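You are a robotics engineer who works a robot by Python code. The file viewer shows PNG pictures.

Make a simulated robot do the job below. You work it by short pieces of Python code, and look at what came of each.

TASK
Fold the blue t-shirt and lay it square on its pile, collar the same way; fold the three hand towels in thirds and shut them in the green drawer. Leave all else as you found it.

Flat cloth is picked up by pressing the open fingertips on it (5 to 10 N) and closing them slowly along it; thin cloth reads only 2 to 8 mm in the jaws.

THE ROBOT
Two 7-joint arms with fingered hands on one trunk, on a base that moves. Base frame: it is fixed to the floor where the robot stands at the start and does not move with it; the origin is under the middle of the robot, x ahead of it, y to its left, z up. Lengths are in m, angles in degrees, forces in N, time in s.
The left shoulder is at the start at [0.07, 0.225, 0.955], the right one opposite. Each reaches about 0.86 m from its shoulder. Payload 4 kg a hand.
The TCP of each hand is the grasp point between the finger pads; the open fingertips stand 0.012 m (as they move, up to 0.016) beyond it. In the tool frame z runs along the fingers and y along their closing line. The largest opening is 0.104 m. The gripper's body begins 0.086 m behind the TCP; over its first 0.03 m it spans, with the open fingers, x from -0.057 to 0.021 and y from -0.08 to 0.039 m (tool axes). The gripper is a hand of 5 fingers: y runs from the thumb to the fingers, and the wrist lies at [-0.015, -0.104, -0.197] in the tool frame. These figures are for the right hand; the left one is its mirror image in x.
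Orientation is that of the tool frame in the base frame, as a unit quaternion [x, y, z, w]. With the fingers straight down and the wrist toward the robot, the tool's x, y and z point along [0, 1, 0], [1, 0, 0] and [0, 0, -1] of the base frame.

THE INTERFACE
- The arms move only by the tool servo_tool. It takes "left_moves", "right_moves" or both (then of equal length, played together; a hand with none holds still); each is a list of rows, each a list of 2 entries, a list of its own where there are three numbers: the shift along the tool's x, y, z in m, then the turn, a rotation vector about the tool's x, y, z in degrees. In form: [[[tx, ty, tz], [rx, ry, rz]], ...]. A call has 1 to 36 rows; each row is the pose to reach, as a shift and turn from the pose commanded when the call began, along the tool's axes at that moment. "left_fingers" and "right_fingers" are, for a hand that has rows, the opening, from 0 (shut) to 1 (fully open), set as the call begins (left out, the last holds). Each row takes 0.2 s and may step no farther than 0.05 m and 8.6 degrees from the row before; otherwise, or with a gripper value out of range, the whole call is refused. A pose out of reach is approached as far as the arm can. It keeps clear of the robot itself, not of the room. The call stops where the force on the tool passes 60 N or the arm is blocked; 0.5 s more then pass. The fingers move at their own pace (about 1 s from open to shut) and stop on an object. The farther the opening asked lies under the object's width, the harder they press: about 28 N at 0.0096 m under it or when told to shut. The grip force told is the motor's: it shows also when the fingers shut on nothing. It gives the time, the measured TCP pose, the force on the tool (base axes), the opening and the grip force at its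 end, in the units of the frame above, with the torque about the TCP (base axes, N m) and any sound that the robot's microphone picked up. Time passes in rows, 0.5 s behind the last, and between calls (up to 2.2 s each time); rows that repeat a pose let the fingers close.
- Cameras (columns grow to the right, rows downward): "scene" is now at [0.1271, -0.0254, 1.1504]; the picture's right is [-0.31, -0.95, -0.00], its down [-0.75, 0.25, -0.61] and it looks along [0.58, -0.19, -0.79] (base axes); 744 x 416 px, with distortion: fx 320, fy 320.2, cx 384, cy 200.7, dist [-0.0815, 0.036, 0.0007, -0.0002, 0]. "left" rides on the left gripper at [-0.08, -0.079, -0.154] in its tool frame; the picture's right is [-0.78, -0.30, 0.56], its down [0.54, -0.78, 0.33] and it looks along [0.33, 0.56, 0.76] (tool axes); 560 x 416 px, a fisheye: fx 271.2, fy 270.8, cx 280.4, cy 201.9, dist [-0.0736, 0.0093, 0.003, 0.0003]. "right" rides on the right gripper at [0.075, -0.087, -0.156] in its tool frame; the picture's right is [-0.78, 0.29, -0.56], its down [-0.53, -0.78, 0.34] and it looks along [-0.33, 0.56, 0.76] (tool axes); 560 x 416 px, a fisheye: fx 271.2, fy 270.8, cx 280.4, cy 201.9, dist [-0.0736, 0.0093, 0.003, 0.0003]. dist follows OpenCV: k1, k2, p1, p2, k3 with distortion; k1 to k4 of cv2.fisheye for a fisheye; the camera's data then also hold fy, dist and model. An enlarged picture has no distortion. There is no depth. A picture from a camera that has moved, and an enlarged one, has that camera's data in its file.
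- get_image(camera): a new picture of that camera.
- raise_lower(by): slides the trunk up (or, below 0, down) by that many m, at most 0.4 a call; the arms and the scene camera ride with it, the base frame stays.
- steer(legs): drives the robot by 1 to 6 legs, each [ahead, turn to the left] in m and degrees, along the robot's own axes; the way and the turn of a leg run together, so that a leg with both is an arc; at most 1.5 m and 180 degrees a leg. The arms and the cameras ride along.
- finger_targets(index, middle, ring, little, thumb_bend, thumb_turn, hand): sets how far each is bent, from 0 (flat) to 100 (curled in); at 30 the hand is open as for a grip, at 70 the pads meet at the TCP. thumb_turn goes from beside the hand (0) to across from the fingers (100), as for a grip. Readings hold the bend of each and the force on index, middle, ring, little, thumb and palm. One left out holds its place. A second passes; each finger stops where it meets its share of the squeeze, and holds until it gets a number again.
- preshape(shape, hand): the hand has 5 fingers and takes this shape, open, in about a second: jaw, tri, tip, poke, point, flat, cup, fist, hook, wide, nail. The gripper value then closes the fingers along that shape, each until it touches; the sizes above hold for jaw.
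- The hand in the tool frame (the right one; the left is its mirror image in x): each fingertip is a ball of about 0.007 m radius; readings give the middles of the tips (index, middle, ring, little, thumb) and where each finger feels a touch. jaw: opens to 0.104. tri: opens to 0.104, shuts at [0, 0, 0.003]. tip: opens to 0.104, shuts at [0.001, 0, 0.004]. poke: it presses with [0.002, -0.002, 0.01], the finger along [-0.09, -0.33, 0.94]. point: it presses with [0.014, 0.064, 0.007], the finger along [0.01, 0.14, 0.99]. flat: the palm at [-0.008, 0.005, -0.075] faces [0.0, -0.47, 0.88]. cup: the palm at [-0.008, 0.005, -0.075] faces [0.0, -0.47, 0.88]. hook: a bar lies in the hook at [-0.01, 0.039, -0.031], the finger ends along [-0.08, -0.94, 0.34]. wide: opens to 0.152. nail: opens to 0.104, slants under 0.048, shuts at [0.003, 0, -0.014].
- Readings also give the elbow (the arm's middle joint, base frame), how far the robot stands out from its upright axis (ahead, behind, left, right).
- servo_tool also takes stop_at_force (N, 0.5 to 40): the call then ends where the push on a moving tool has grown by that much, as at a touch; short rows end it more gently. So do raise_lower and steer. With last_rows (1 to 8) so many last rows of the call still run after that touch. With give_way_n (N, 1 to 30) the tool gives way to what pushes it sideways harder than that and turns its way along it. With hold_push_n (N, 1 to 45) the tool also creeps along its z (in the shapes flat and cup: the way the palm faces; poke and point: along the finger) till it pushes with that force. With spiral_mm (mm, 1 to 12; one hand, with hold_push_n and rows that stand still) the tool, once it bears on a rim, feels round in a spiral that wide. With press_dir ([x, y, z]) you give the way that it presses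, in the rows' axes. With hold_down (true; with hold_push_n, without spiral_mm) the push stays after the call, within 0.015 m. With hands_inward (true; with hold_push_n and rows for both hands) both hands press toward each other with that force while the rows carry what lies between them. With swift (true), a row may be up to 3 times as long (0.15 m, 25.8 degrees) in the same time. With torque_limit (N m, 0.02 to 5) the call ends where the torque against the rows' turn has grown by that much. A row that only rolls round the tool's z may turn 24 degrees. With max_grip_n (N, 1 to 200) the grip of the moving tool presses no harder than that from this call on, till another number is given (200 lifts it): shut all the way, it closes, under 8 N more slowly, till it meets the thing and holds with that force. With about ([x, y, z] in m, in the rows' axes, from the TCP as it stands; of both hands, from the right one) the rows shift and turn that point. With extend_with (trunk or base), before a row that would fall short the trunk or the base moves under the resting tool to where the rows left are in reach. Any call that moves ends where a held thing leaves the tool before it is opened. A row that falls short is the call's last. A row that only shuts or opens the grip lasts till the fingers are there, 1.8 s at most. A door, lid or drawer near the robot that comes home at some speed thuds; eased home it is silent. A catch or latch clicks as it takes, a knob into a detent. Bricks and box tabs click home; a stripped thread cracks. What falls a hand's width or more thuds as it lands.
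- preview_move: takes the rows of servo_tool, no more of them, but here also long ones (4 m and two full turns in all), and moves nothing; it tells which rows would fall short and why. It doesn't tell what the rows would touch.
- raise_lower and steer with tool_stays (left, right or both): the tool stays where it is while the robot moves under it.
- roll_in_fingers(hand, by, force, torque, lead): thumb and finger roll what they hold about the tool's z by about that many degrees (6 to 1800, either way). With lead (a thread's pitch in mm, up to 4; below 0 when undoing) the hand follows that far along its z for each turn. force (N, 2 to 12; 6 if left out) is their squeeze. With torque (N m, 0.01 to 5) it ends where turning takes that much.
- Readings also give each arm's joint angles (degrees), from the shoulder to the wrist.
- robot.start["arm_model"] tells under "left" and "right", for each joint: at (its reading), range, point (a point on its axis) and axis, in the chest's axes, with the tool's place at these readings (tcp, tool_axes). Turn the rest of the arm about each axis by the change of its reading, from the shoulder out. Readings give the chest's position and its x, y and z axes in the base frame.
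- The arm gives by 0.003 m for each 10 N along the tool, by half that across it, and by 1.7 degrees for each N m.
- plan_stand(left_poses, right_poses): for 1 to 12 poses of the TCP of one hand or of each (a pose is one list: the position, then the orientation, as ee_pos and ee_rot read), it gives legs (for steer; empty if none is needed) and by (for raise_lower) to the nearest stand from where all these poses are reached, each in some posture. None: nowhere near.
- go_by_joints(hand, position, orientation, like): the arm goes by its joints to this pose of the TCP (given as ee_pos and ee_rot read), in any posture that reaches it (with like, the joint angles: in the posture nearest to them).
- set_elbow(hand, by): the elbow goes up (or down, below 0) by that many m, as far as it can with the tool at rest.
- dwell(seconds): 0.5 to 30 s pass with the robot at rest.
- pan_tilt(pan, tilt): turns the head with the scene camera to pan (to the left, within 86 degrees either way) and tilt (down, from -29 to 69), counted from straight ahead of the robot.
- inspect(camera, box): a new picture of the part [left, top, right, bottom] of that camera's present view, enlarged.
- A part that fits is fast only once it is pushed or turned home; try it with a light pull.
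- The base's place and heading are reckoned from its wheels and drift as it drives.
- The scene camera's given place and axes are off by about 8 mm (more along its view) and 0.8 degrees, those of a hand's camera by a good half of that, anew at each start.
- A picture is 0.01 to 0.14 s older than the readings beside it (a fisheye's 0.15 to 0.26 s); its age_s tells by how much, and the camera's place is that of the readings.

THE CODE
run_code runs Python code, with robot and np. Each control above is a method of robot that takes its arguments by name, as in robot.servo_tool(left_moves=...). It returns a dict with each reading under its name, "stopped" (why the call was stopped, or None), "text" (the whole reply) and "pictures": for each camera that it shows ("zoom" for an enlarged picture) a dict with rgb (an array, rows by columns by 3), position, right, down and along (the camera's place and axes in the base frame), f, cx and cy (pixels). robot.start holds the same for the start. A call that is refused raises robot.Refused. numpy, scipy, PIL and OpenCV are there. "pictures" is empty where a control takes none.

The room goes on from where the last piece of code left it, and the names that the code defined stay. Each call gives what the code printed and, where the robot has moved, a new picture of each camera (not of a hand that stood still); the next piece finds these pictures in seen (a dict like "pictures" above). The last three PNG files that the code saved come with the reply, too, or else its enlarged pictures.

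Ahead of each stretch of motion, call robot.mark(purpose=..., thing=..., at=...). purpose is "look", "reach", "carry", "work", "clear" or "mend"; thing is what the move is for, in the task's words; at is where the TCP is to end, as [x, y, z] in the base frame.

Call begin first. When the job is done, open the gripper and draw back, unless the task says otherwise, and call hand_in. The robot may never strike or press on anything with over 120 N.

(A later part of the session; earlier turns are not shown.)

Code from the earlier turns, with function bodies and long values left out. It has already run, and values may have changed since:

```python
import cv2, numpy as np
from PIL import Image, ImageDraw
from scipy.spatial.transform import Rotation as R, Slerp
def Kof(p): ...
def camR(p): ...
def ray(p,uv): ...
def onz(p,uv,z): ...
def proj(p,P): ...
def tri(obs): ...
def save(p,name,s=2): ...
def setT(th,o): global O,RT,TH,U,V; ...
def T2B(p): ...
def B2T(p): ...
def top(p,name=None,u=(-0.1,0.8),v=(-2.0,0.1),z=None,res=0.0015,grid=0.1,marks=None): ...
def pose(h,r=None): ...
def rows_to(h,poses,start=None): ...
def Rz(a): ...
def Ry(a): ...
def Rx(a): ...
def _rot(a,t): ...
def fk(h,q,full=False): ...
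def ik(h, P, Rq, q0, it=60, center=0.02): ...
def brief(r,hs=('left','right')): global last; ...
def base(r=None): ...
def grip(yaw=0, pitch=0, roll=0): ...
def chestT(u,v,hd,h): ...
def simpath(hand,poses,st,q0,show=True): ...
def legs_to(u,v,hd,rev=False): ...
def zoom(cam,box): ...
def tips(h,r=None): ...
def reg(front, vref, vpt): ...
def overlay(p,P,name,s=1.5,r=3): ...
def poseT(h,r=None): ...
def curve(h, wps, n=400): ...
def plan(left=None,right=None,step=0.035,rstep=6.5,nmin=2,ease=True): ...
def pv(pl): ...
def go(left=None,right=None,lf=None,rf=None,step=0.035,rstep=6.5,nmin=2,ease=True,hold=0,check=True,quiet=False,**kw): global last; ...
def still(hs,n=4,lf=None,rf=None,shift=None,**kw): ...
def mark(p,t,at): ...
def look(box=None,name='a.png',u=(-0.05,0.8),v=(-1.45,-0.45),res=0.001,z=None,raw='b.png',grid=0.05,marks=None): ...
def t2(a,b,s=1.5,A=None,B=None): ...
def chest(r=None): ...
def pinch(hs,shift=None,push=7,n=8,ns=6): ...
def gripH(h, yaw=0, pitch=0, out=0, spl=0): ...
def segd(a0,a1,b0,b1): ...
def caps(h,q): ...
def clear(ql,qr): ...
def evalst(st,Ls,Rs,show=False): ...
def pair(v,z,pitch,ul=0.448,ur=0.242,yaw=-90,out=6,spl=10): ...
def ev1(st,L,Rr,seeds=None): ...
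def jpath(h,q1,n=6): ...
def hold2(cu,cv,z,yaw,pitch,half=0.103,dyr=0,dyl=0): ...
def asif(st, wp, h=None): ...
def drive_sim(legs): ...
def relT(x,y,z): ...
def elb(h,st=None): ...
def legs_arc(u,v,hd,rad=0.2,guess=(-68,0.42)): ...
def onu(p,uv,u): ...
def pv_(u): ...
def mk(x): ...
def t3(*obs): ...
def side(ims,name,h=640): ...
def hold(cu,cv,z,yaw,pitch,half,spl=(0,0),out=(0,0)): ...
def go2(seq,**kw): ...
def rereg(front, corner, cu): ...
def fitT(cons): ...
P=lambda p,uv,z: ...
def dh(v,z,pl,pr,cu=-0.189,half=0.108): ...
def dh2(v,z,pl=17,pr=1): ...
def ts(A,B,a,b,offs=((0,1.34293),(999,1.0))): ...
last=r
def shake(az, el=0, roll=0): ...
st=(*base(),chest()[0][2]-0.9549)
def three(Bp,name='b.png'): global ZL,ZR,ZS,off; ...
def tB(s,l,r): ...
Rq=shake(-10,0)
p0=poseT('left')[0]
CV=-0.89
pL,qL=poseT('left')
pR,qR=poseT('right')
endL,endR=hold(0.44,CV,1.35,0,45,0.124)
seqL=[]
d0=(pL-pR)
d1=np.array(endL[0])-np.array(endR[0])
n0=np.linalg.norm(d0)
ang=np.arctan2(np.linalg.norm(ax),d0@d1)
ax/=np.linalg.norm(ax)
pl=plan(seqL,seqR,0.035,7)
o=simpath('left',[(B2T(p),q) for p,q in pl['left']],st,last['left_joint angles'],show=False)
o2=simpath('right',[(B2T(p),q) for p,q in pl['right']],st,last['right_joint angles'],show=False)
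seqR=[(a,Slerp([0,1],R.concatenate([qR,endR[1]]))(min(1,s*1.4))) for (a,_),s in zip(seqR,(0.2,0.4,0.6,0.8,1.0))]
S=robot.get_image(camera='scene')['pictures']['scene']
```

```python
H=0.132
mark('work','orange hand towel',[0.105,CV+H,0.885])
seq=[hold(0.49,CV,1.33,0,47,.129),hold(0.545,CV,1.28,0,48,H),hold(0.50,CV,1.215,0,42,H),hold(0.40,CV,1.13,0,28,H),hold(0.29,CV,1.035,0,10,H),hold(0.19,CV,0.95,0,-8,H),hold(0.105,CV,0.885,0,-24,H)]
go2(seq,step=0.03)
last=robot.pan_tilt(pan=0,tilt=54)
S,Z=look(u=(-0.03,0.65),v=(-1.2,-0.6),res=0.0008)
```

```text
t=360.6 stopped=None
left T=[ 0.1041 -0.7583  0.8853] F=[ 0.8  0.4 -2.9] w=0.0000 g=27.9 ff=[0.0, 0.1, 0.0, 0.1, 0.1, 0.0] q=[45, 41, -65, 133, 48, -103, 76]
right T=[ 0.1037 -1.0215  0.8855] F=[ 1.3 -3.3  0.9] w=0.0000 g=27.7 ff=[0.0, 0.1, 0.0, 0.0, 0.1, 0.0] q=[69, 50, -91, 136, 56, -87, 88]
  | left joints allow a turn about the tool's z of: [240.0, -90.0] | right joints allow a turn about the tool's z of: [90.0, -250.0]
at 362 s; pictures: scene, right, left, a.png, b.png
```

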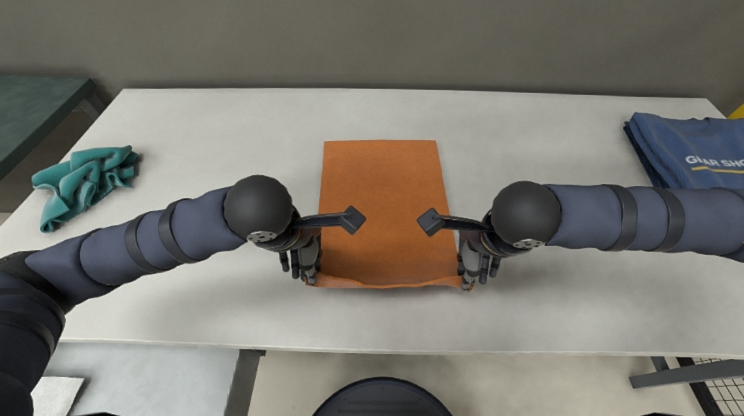

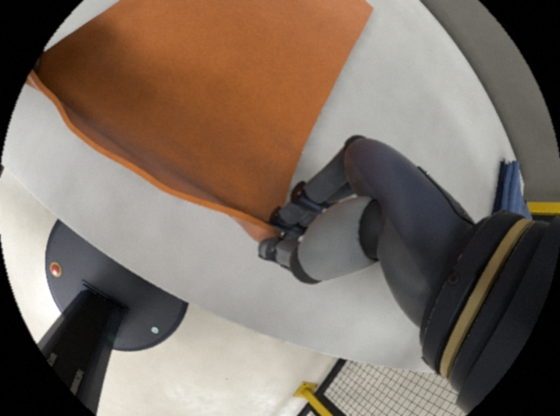

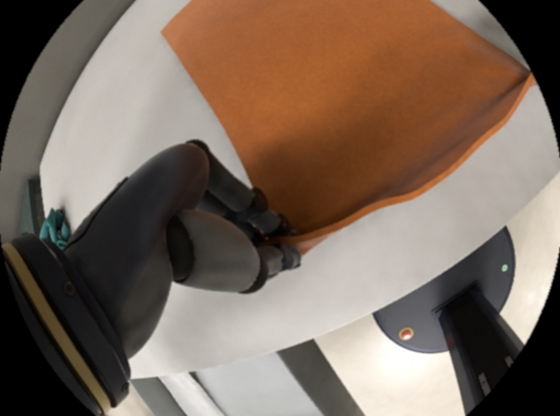

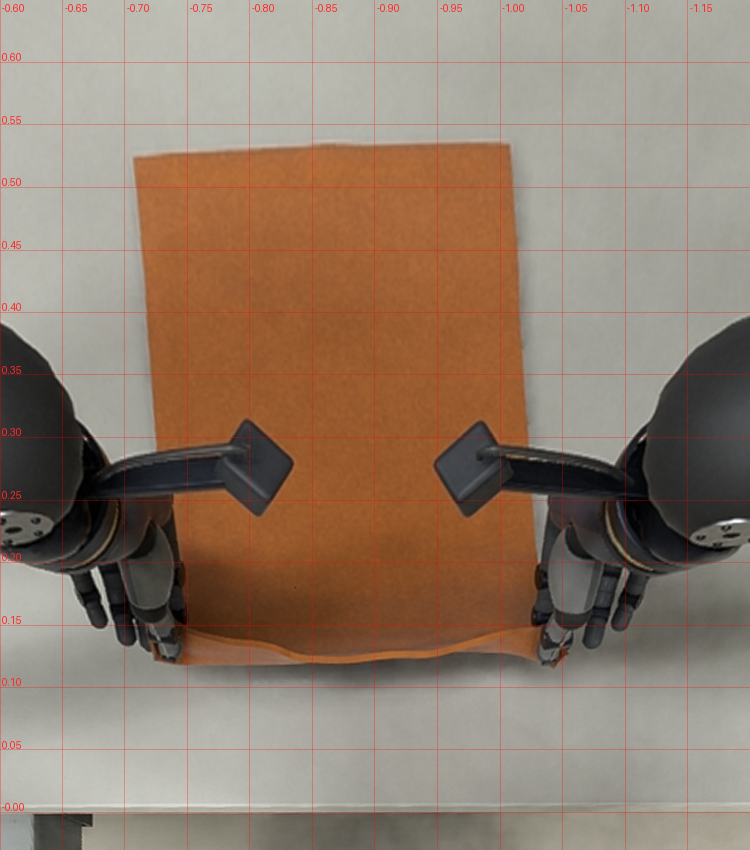

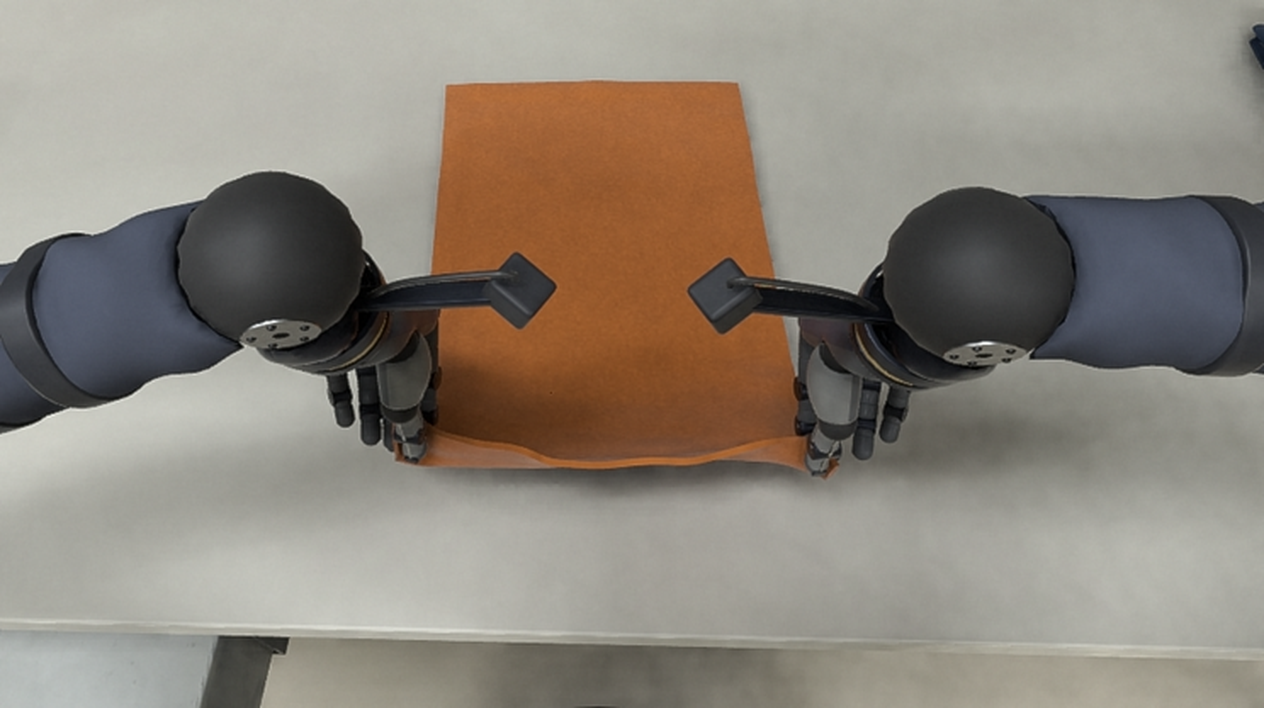

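```python
mark('work','orange hand towel',[0.312,-0.742,0.833])
seq=[hold(0.155,-0.887,0.905,1.5,-24,H),hold(0.225,-0.882,0.905,3,-27,H),hold(0.288,-0.877,0.872,4,-32,H),hold(0.320,-0.874,0.834,4.5,-35,H)]
go2(seq,step=0.025)
S,Z=look(u=(0.05,0.6),v=(-1.15,-0.6),res=0.0007,z=0.805)
L=robot.get_image(camera='left')['pictures']['left']; Rr=robot.get_image(camera='right')['pictures']['right']
a=top([L],None,u=(0.1,0.58),v=(-1.1,-0.65),res=0.0007,z=0.806);b=top([Rr],None,u=(0.1,0.58),v=(-1.1,-0.65),res=0.0007,z=0.806); side([a,b],'c.png',686);
```

```text
t=364.9 stopped=None
left T=[ 0.3096 -0.7437  0.8331] F=[ 4.1  0.5 -3.4] w=0.0000 g=28.0 ff=[0.0, 0.0, 0.1, 0.1, 0.1, 0.1] q=[57, 24, -62, 74, 56, -92, 45]
right T=[ 0.3305 -1.0061  0.8333] F=[-0.  -3.3 -0.4] w=0.0000 g=28.4 ff=[0.0, 0.0, 0.0, 0.0, 0.1, 0.0] q=[72, 25, -88, 69, 75, -78, 42]
  | left joints allow a turn about the tool's z of: [90.0, -80.0] | right joints allow a turn about the tool's z of: [80.0, -70.0]
at 365 s; pictures: scene, right, left, a.png, b.png, c.png
```

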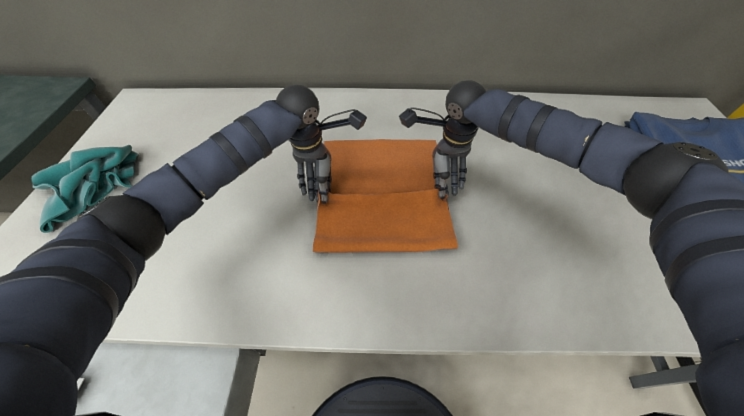

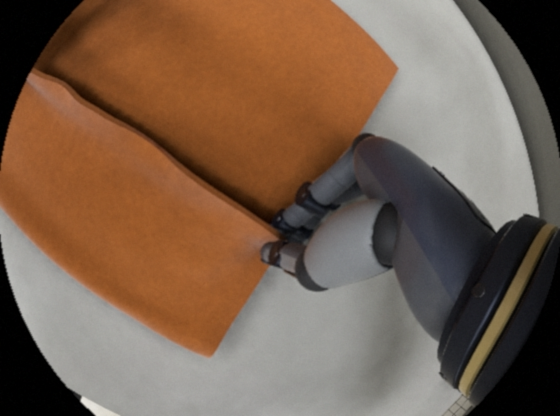

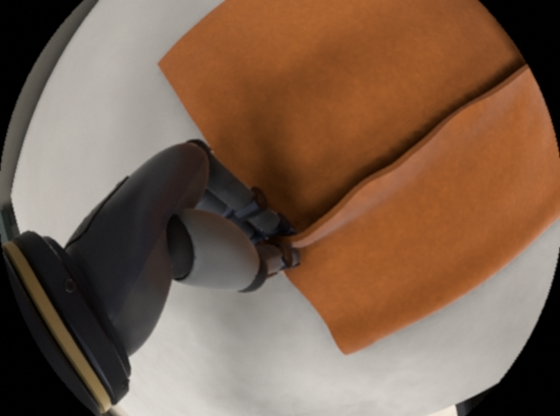

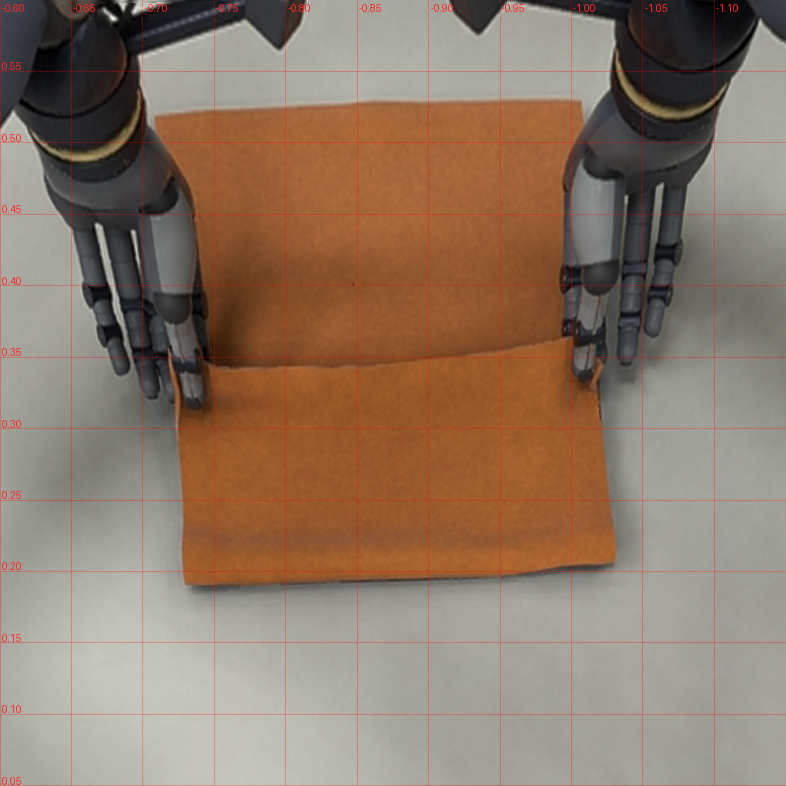

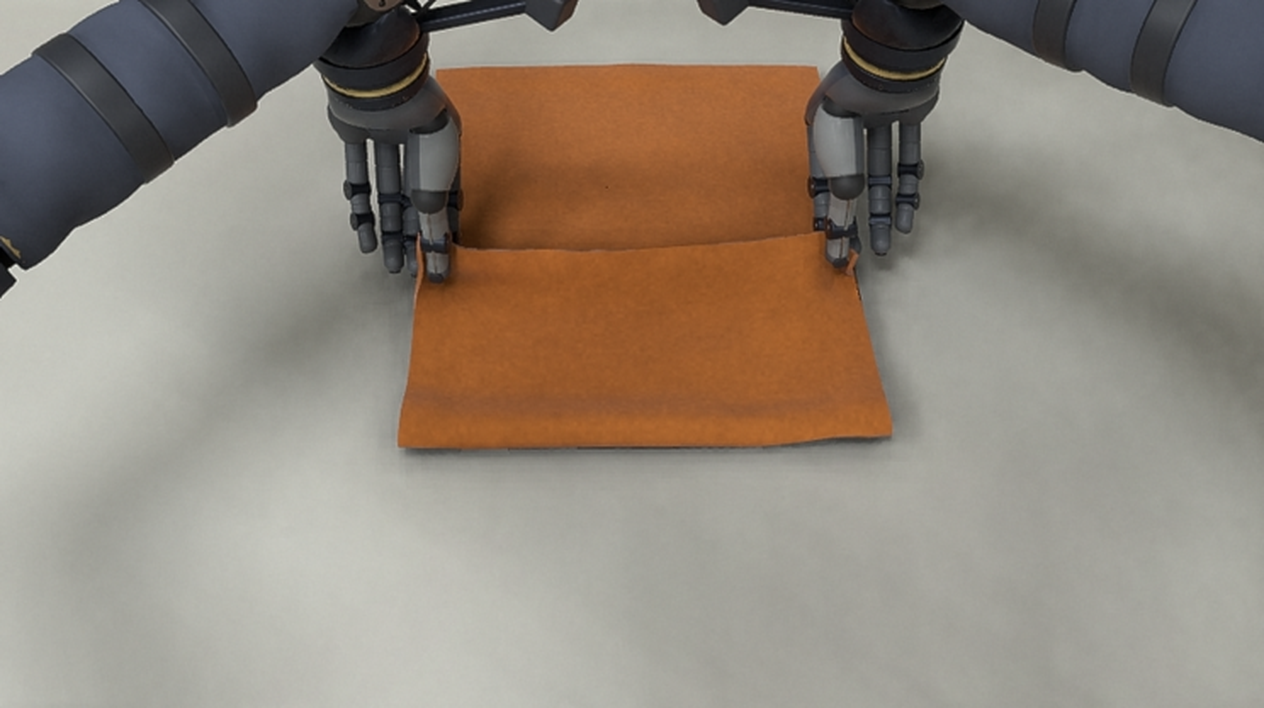

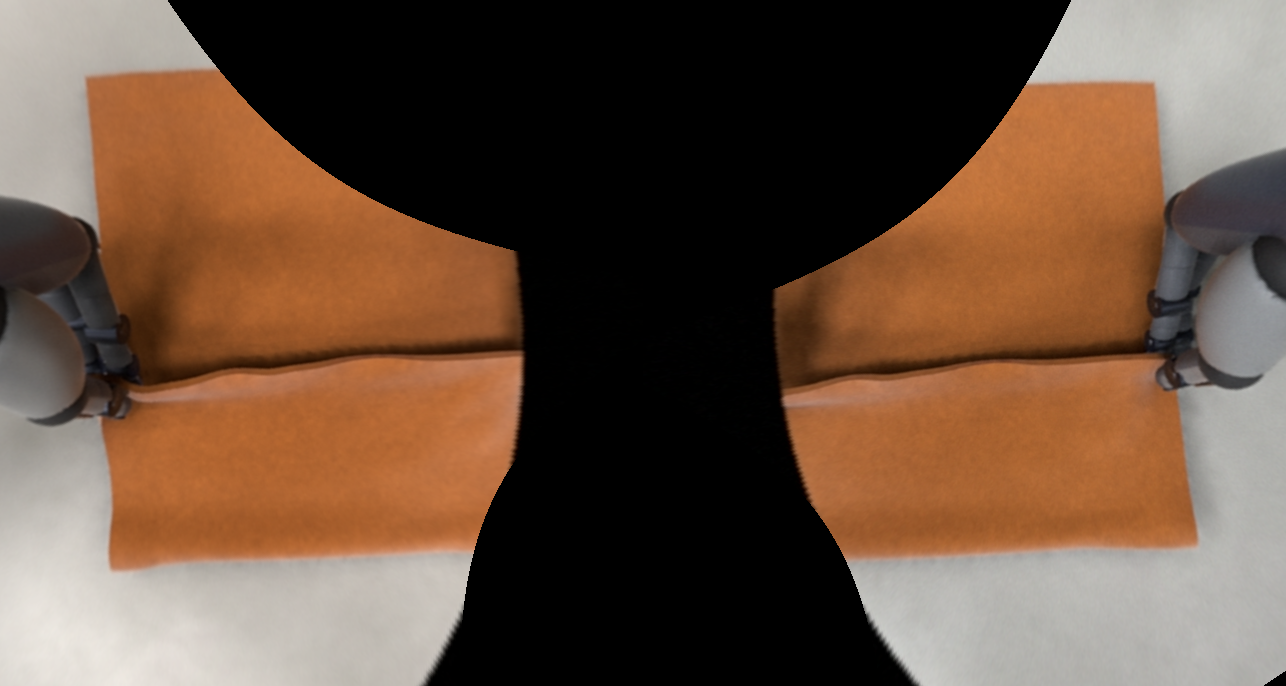

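```python
mark('reach','orange hand towel',[0.49,-0.733,0.82])
seq=[hold(0.332,-0.873,0.842,4.5,-35,H),hold(0.36,-0.871,0.858,4,-30,H),hold(0.43,-0.865,0.872,3,-12,.129),hold(0.488,-0.861,0.845,2,0,.127)]
go2(seq,lf=0.35,rf=0.35,step=0.02)
S,Z=look(u=(0.05,0.6),v=(-1.15,-0.6),res=0.0007,z=0.805)
def hands(u,v,z=0.804,res=0.0006,name='c.png'):
    L=robot.get_image(camera='left')['pictures']['left']; Rr=robot.get_image(camera='right')['pictures']['right']
    top([L],'l.png',u=u,v=v,res=res,z=z,grid=0.05,marks=list(B2T(tips('left'))));top([Rr],'r.png',u=u,v=v,res=res,z=z,grid=0.05,marks=list(B2T(tips('right'))))
    a=np.array(Image.open('l.png'));b=np.array(Image.open('r.png')); import os; os.remove('l.png'); os.remove('r.png'); side([a,b],name,a.shape[0])
hands((0.28,0.58),(-1.08,-0.64))
```

```text
t=367.8 stopped=None
left T=[ 0.4832 -0.7334  0.8451] F=[-0.1  1.4 -1.1] w=0.0369 g=0.1 ff=[0.1, 0.0, 0.1, 0.0, 0.1, 0.1] q=[61, 18, -64, 59, 35, -59, 42]
right T=[ 0.492  -0.9866  0.8455] F=[-1.4 -0.9  0.3] w=0.0375 g=0.0 ff=[0.1, 0.0, 0.1, 0.1, 0.0, 0.0] q=[73, 18, -88, 57, 49, -51, 51]
  | left joints allow a turn about the tool's z of: [60.0, -60.0] | right joints allow a turn about the tool's z of: [60.0, -60.0]
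at 368 s; pictures: scene, right, left, a.png, b.png, c.png
```

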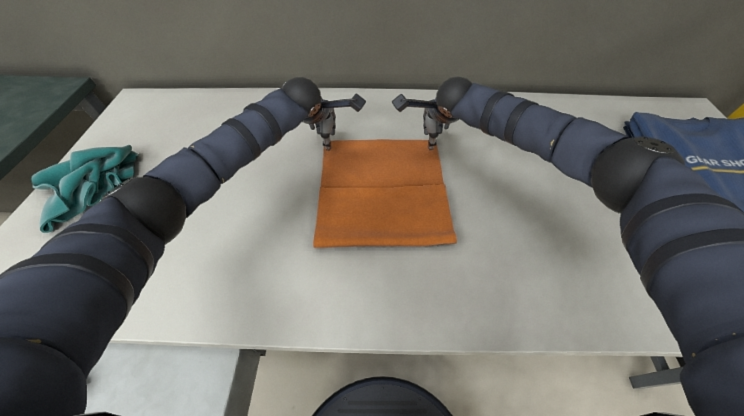

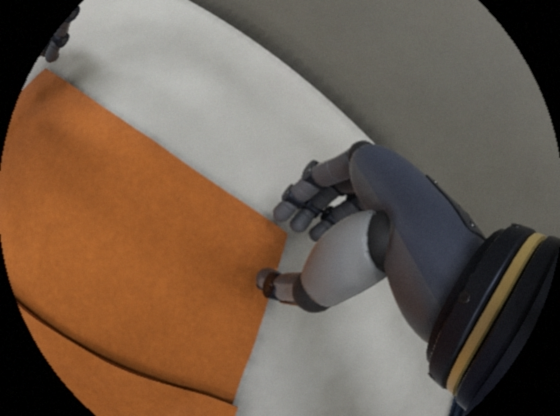

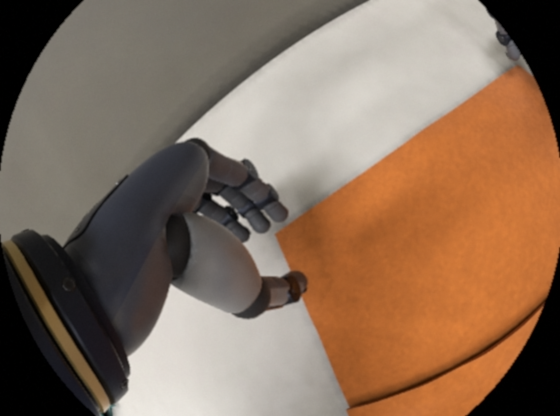

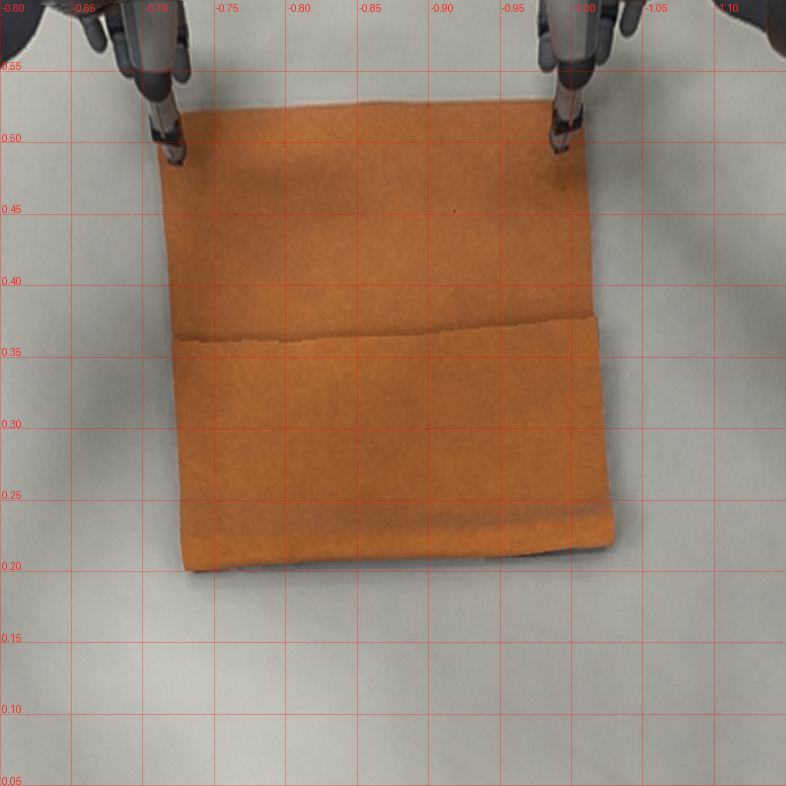

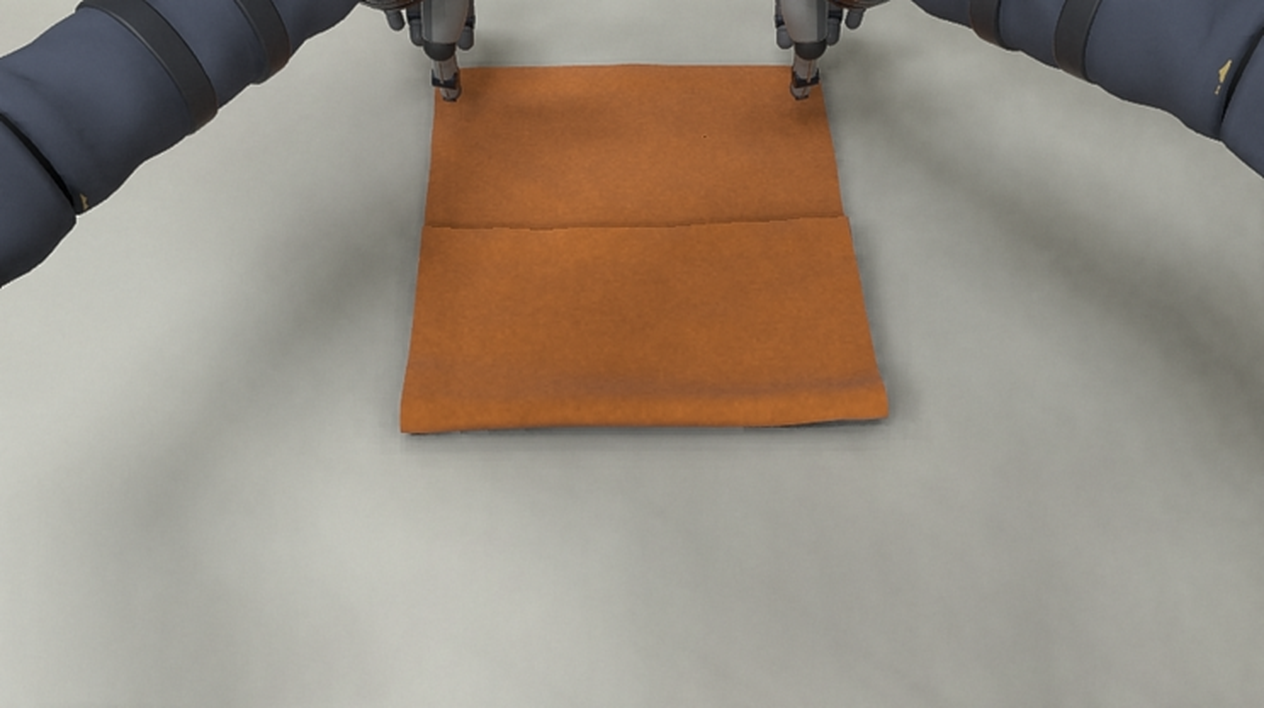

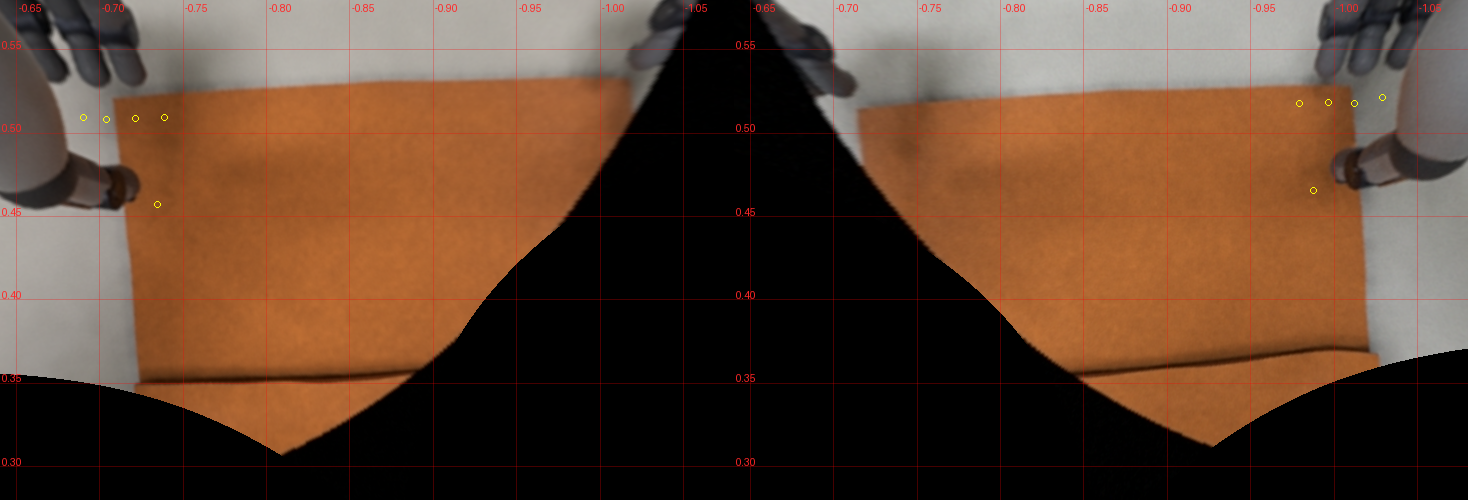

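```python
go([([0.491,-0.733,0.820],gripH('left',2,0))],[([0.499,-0.986,0.820],gripH('right',2,0))],step=0.02,quiet=True)
hs=['left','right']
last=still(hs,n=6,hold_push_n=7)
last=pinch(hs,shift={'left':[-0.013,0,0],'right':[-0.013,0,0]})
ZL=zoom('left',[200,170,380,320]); ZR=zoom('right',[180,170,360,320]); side([ZL,ZR],'b.png',560);
```

```text
t=370.6 stopped=None
left T=[ 0.4911 -0.7337  0.8138] F=[0.7 0.1 6.6] w=0.0369 g=0.1 ff=[0.0, 0.1, 0.0, 0.1, 0.0, 0.0] q=[60, 15, -64, 50, 34, -53, 39]
right T=[ 0.4991 -0.9866  0.8155] F=[-0.9 -1.3  7.2] w=0.0335 g=0.1 ff=[0.0, 0.0, 0.1, 0.0, 0.0, 0.0] q=[70, 15, -88, 49, 49, -47, 50]
  | left joints allow a turn about the tool's z of: [40.0, -50.0] | right joints allow a turn about the tool's z of: [40.0, -30.0]
t=372.7 stopped=None
left T=[ 0.4793 -0.7346  0.8145] F=[ 4.3 -0.2  7.4] w=0.0000 g=6.4 ff=[0.0, 0.0, 0.0, 0.1, 0.0, 0.0] q=[58, 17, -64, 56, 33, -55, 42]
right T=[ 0.4865 -0.9862  0.816 ] F=[ 0.7 -1.9  8. ] w=0.0000 g=7.1 ff=[0.0, 0.1, 0.0, 0.0, 0.0, 0.0] q=[69, 17, -88, 54, 46, -49, 53]
  | left joints allow a turn about the tool's z of: [50.0, -60.0] | right joints allow a turn about the tool's z of: [50.0, -50.0]
at 373 s; pictures: scene, right, left, b.png
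```

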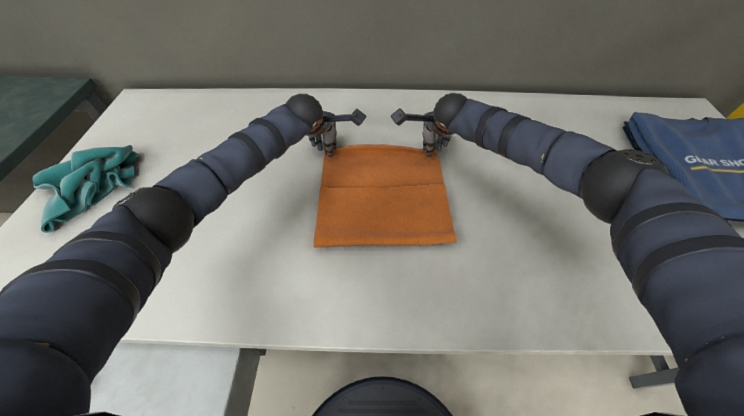

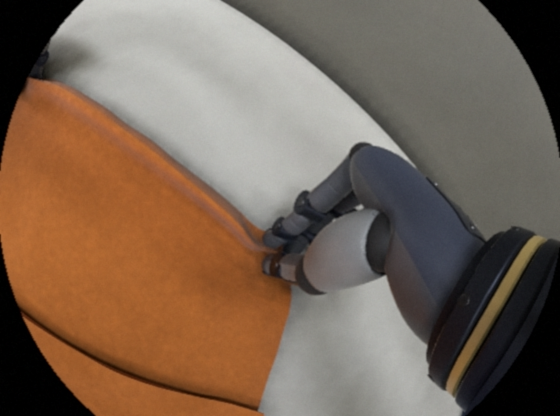

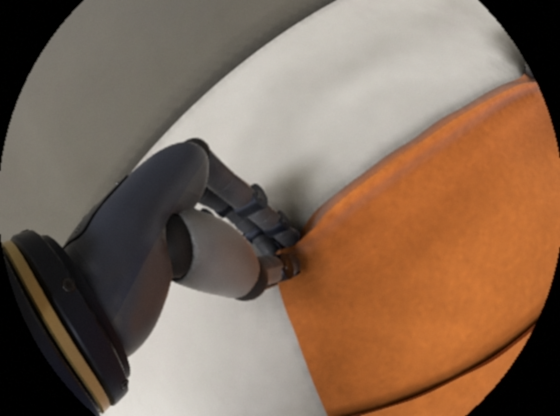

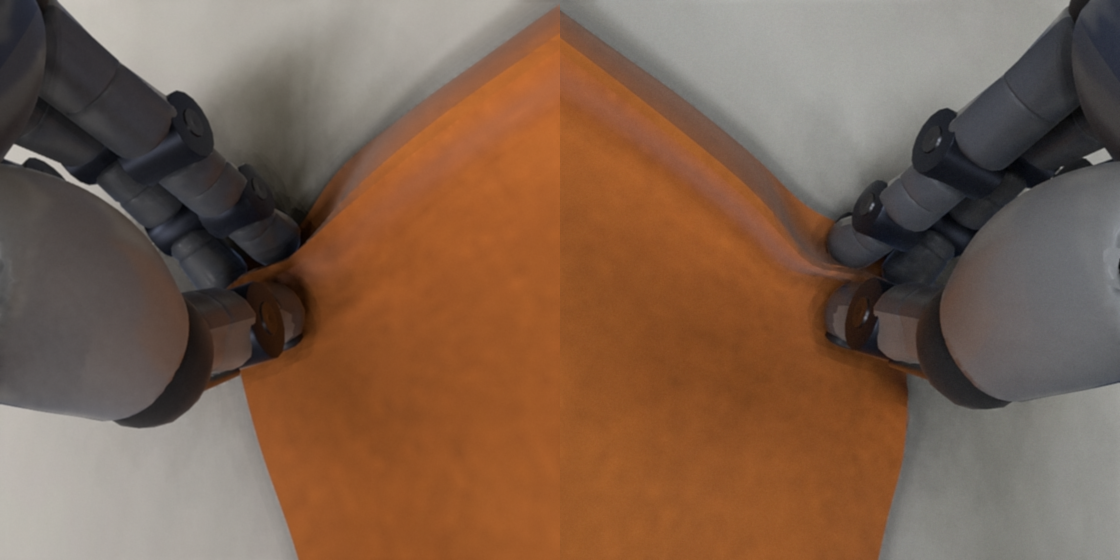

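```python
mark('work','orange hand towel',[0.263,-0.75,0.846])
h2=0.1265
seq=[hold(0.465,-0.8615,0.860,2,0,h2),hold(0.42,-0.865,0.897,2.3,5,h2),hold(0.365,-0.869,0.907,2.6,14,h2),hold(0.31,-0.873,0.885,3,25,h2),hold(0.270,-0.876,0.847,3,34,h2)]
go2(seq,lf=0,rf=0,max_grip_n=28,step=0.025)
S,Z=look(u=(0.05,0.6),v=(-1.15,-0.6),res=0.0007,z=0.81)
hands((0.15,0.48),(-1.08,-0.66),z=0.81)
```

```text
t=375.9 stopped=None
left T=[ 0.2623 -0.7494  0.8415] F=[ 0.2  0.6 -1. ] w=0.0000 g=28.0 ff=[0.0, 0.1, 0.0, 0.0, 0.0, 0.0] q=[29, 41, -75, 119, -32, -75, 88]
right T=[ 0.2768 -1.0029  0.8426] F=[-0.  -0.9  0. ] w=0.0000 g=28.3 ff=[0.0, 0.1, 0.0, 0.0, 0.0, 0.1] q=[50, 44, -98, 118, -27, -77, 101]
  | left joints allow a turn about the tool's z of: [110.0, -100.0] | right joints allow a turn about the tool's z of: [110.0, -100.0]
at 376 s; pictures: scene, right, left, a.png, b.png, c.png
```

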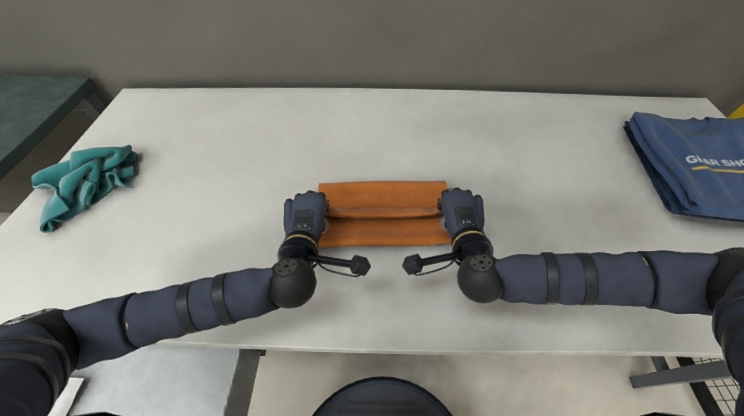

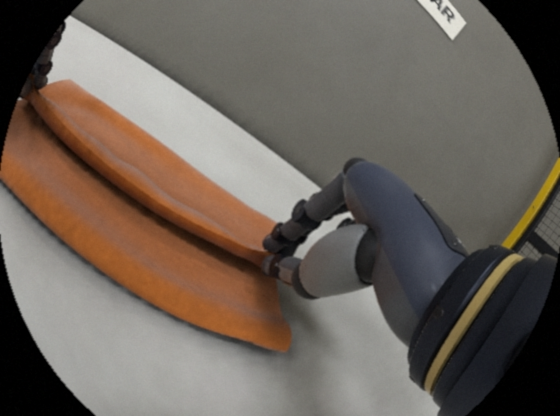

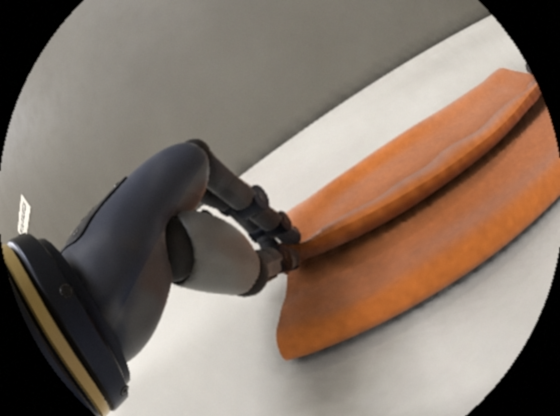

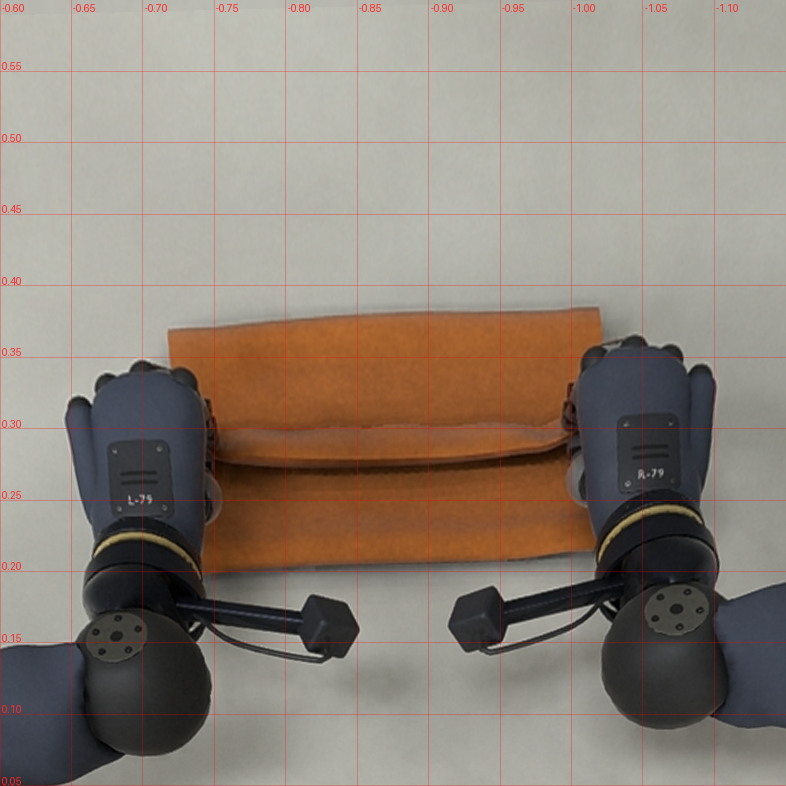

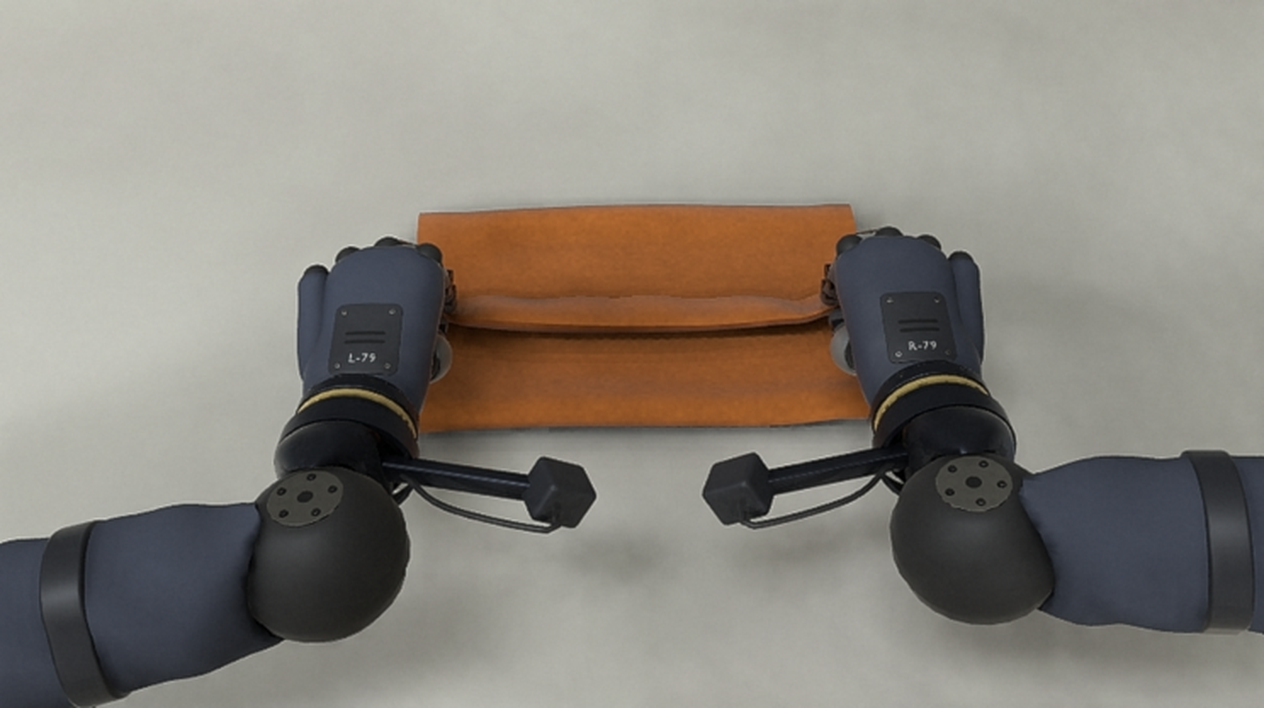

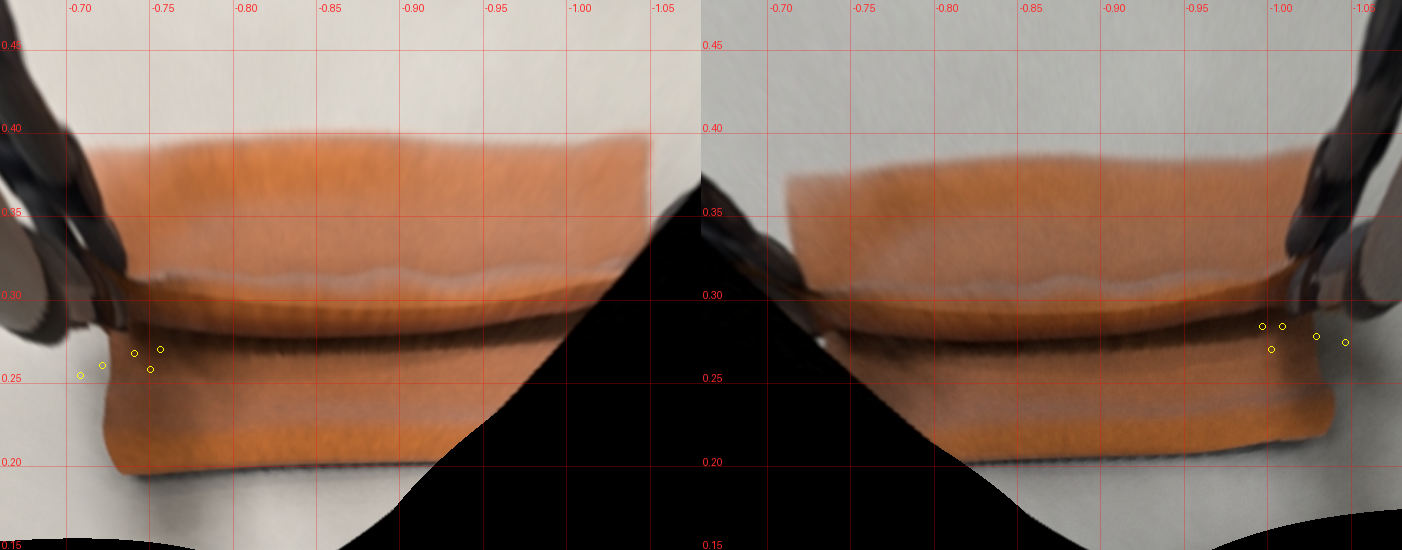

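```python
mark('clear','orange hand towel',[0.21,-0.77,0.88])
seq=[hold(0.258,-0.8765,0.846,3,34,h2),hold(0.232,-0.878,0.848,3,32,h2),hold(0.208,-0.879,0.866,3,22,.122,(1,1)),hold(0.214,-0.879,0.885,3,6,.112,(4,4))]
go2(seq,lf=0.3,rf=0.3,step=0.014,rstep=6)
S,Z=look(u=(0.1,0.5),v=(-1.1,-0.65),res=0.0006,z=0.81)
hands((0.15,0.42),(-1.08,-0.66),z=0.81)
```

```text
t=378.4 stopped=None
left T=[ 0.2085 -0.7678  0.8848] F=[ 1.   1.  -3.5] w=0.0322 g=0.1 ff=[0.0, 0.0, 0.0, 0.0, 0.1, 0.0] q=[38, 39, -65, 130, 12, -91, 68]
right T=[ 0.22   -0.9918  0.8854] F=[-0.7 -0.5 -0.9] w=0.0319 g=0.1 ff=[0.0, 0.0, 0.0, 0.1, 0.1, 0.0] q=[62, 46, -90, 130, 20, -81, 83]
  | left joints allow a turn about the tool's z of: [260.0, -30.0] | right joints allow a turn about the tool's z of: [80.0, -250.0]
at 378 s; pictures: scene, right, left, a.png, b.png, c.png
```

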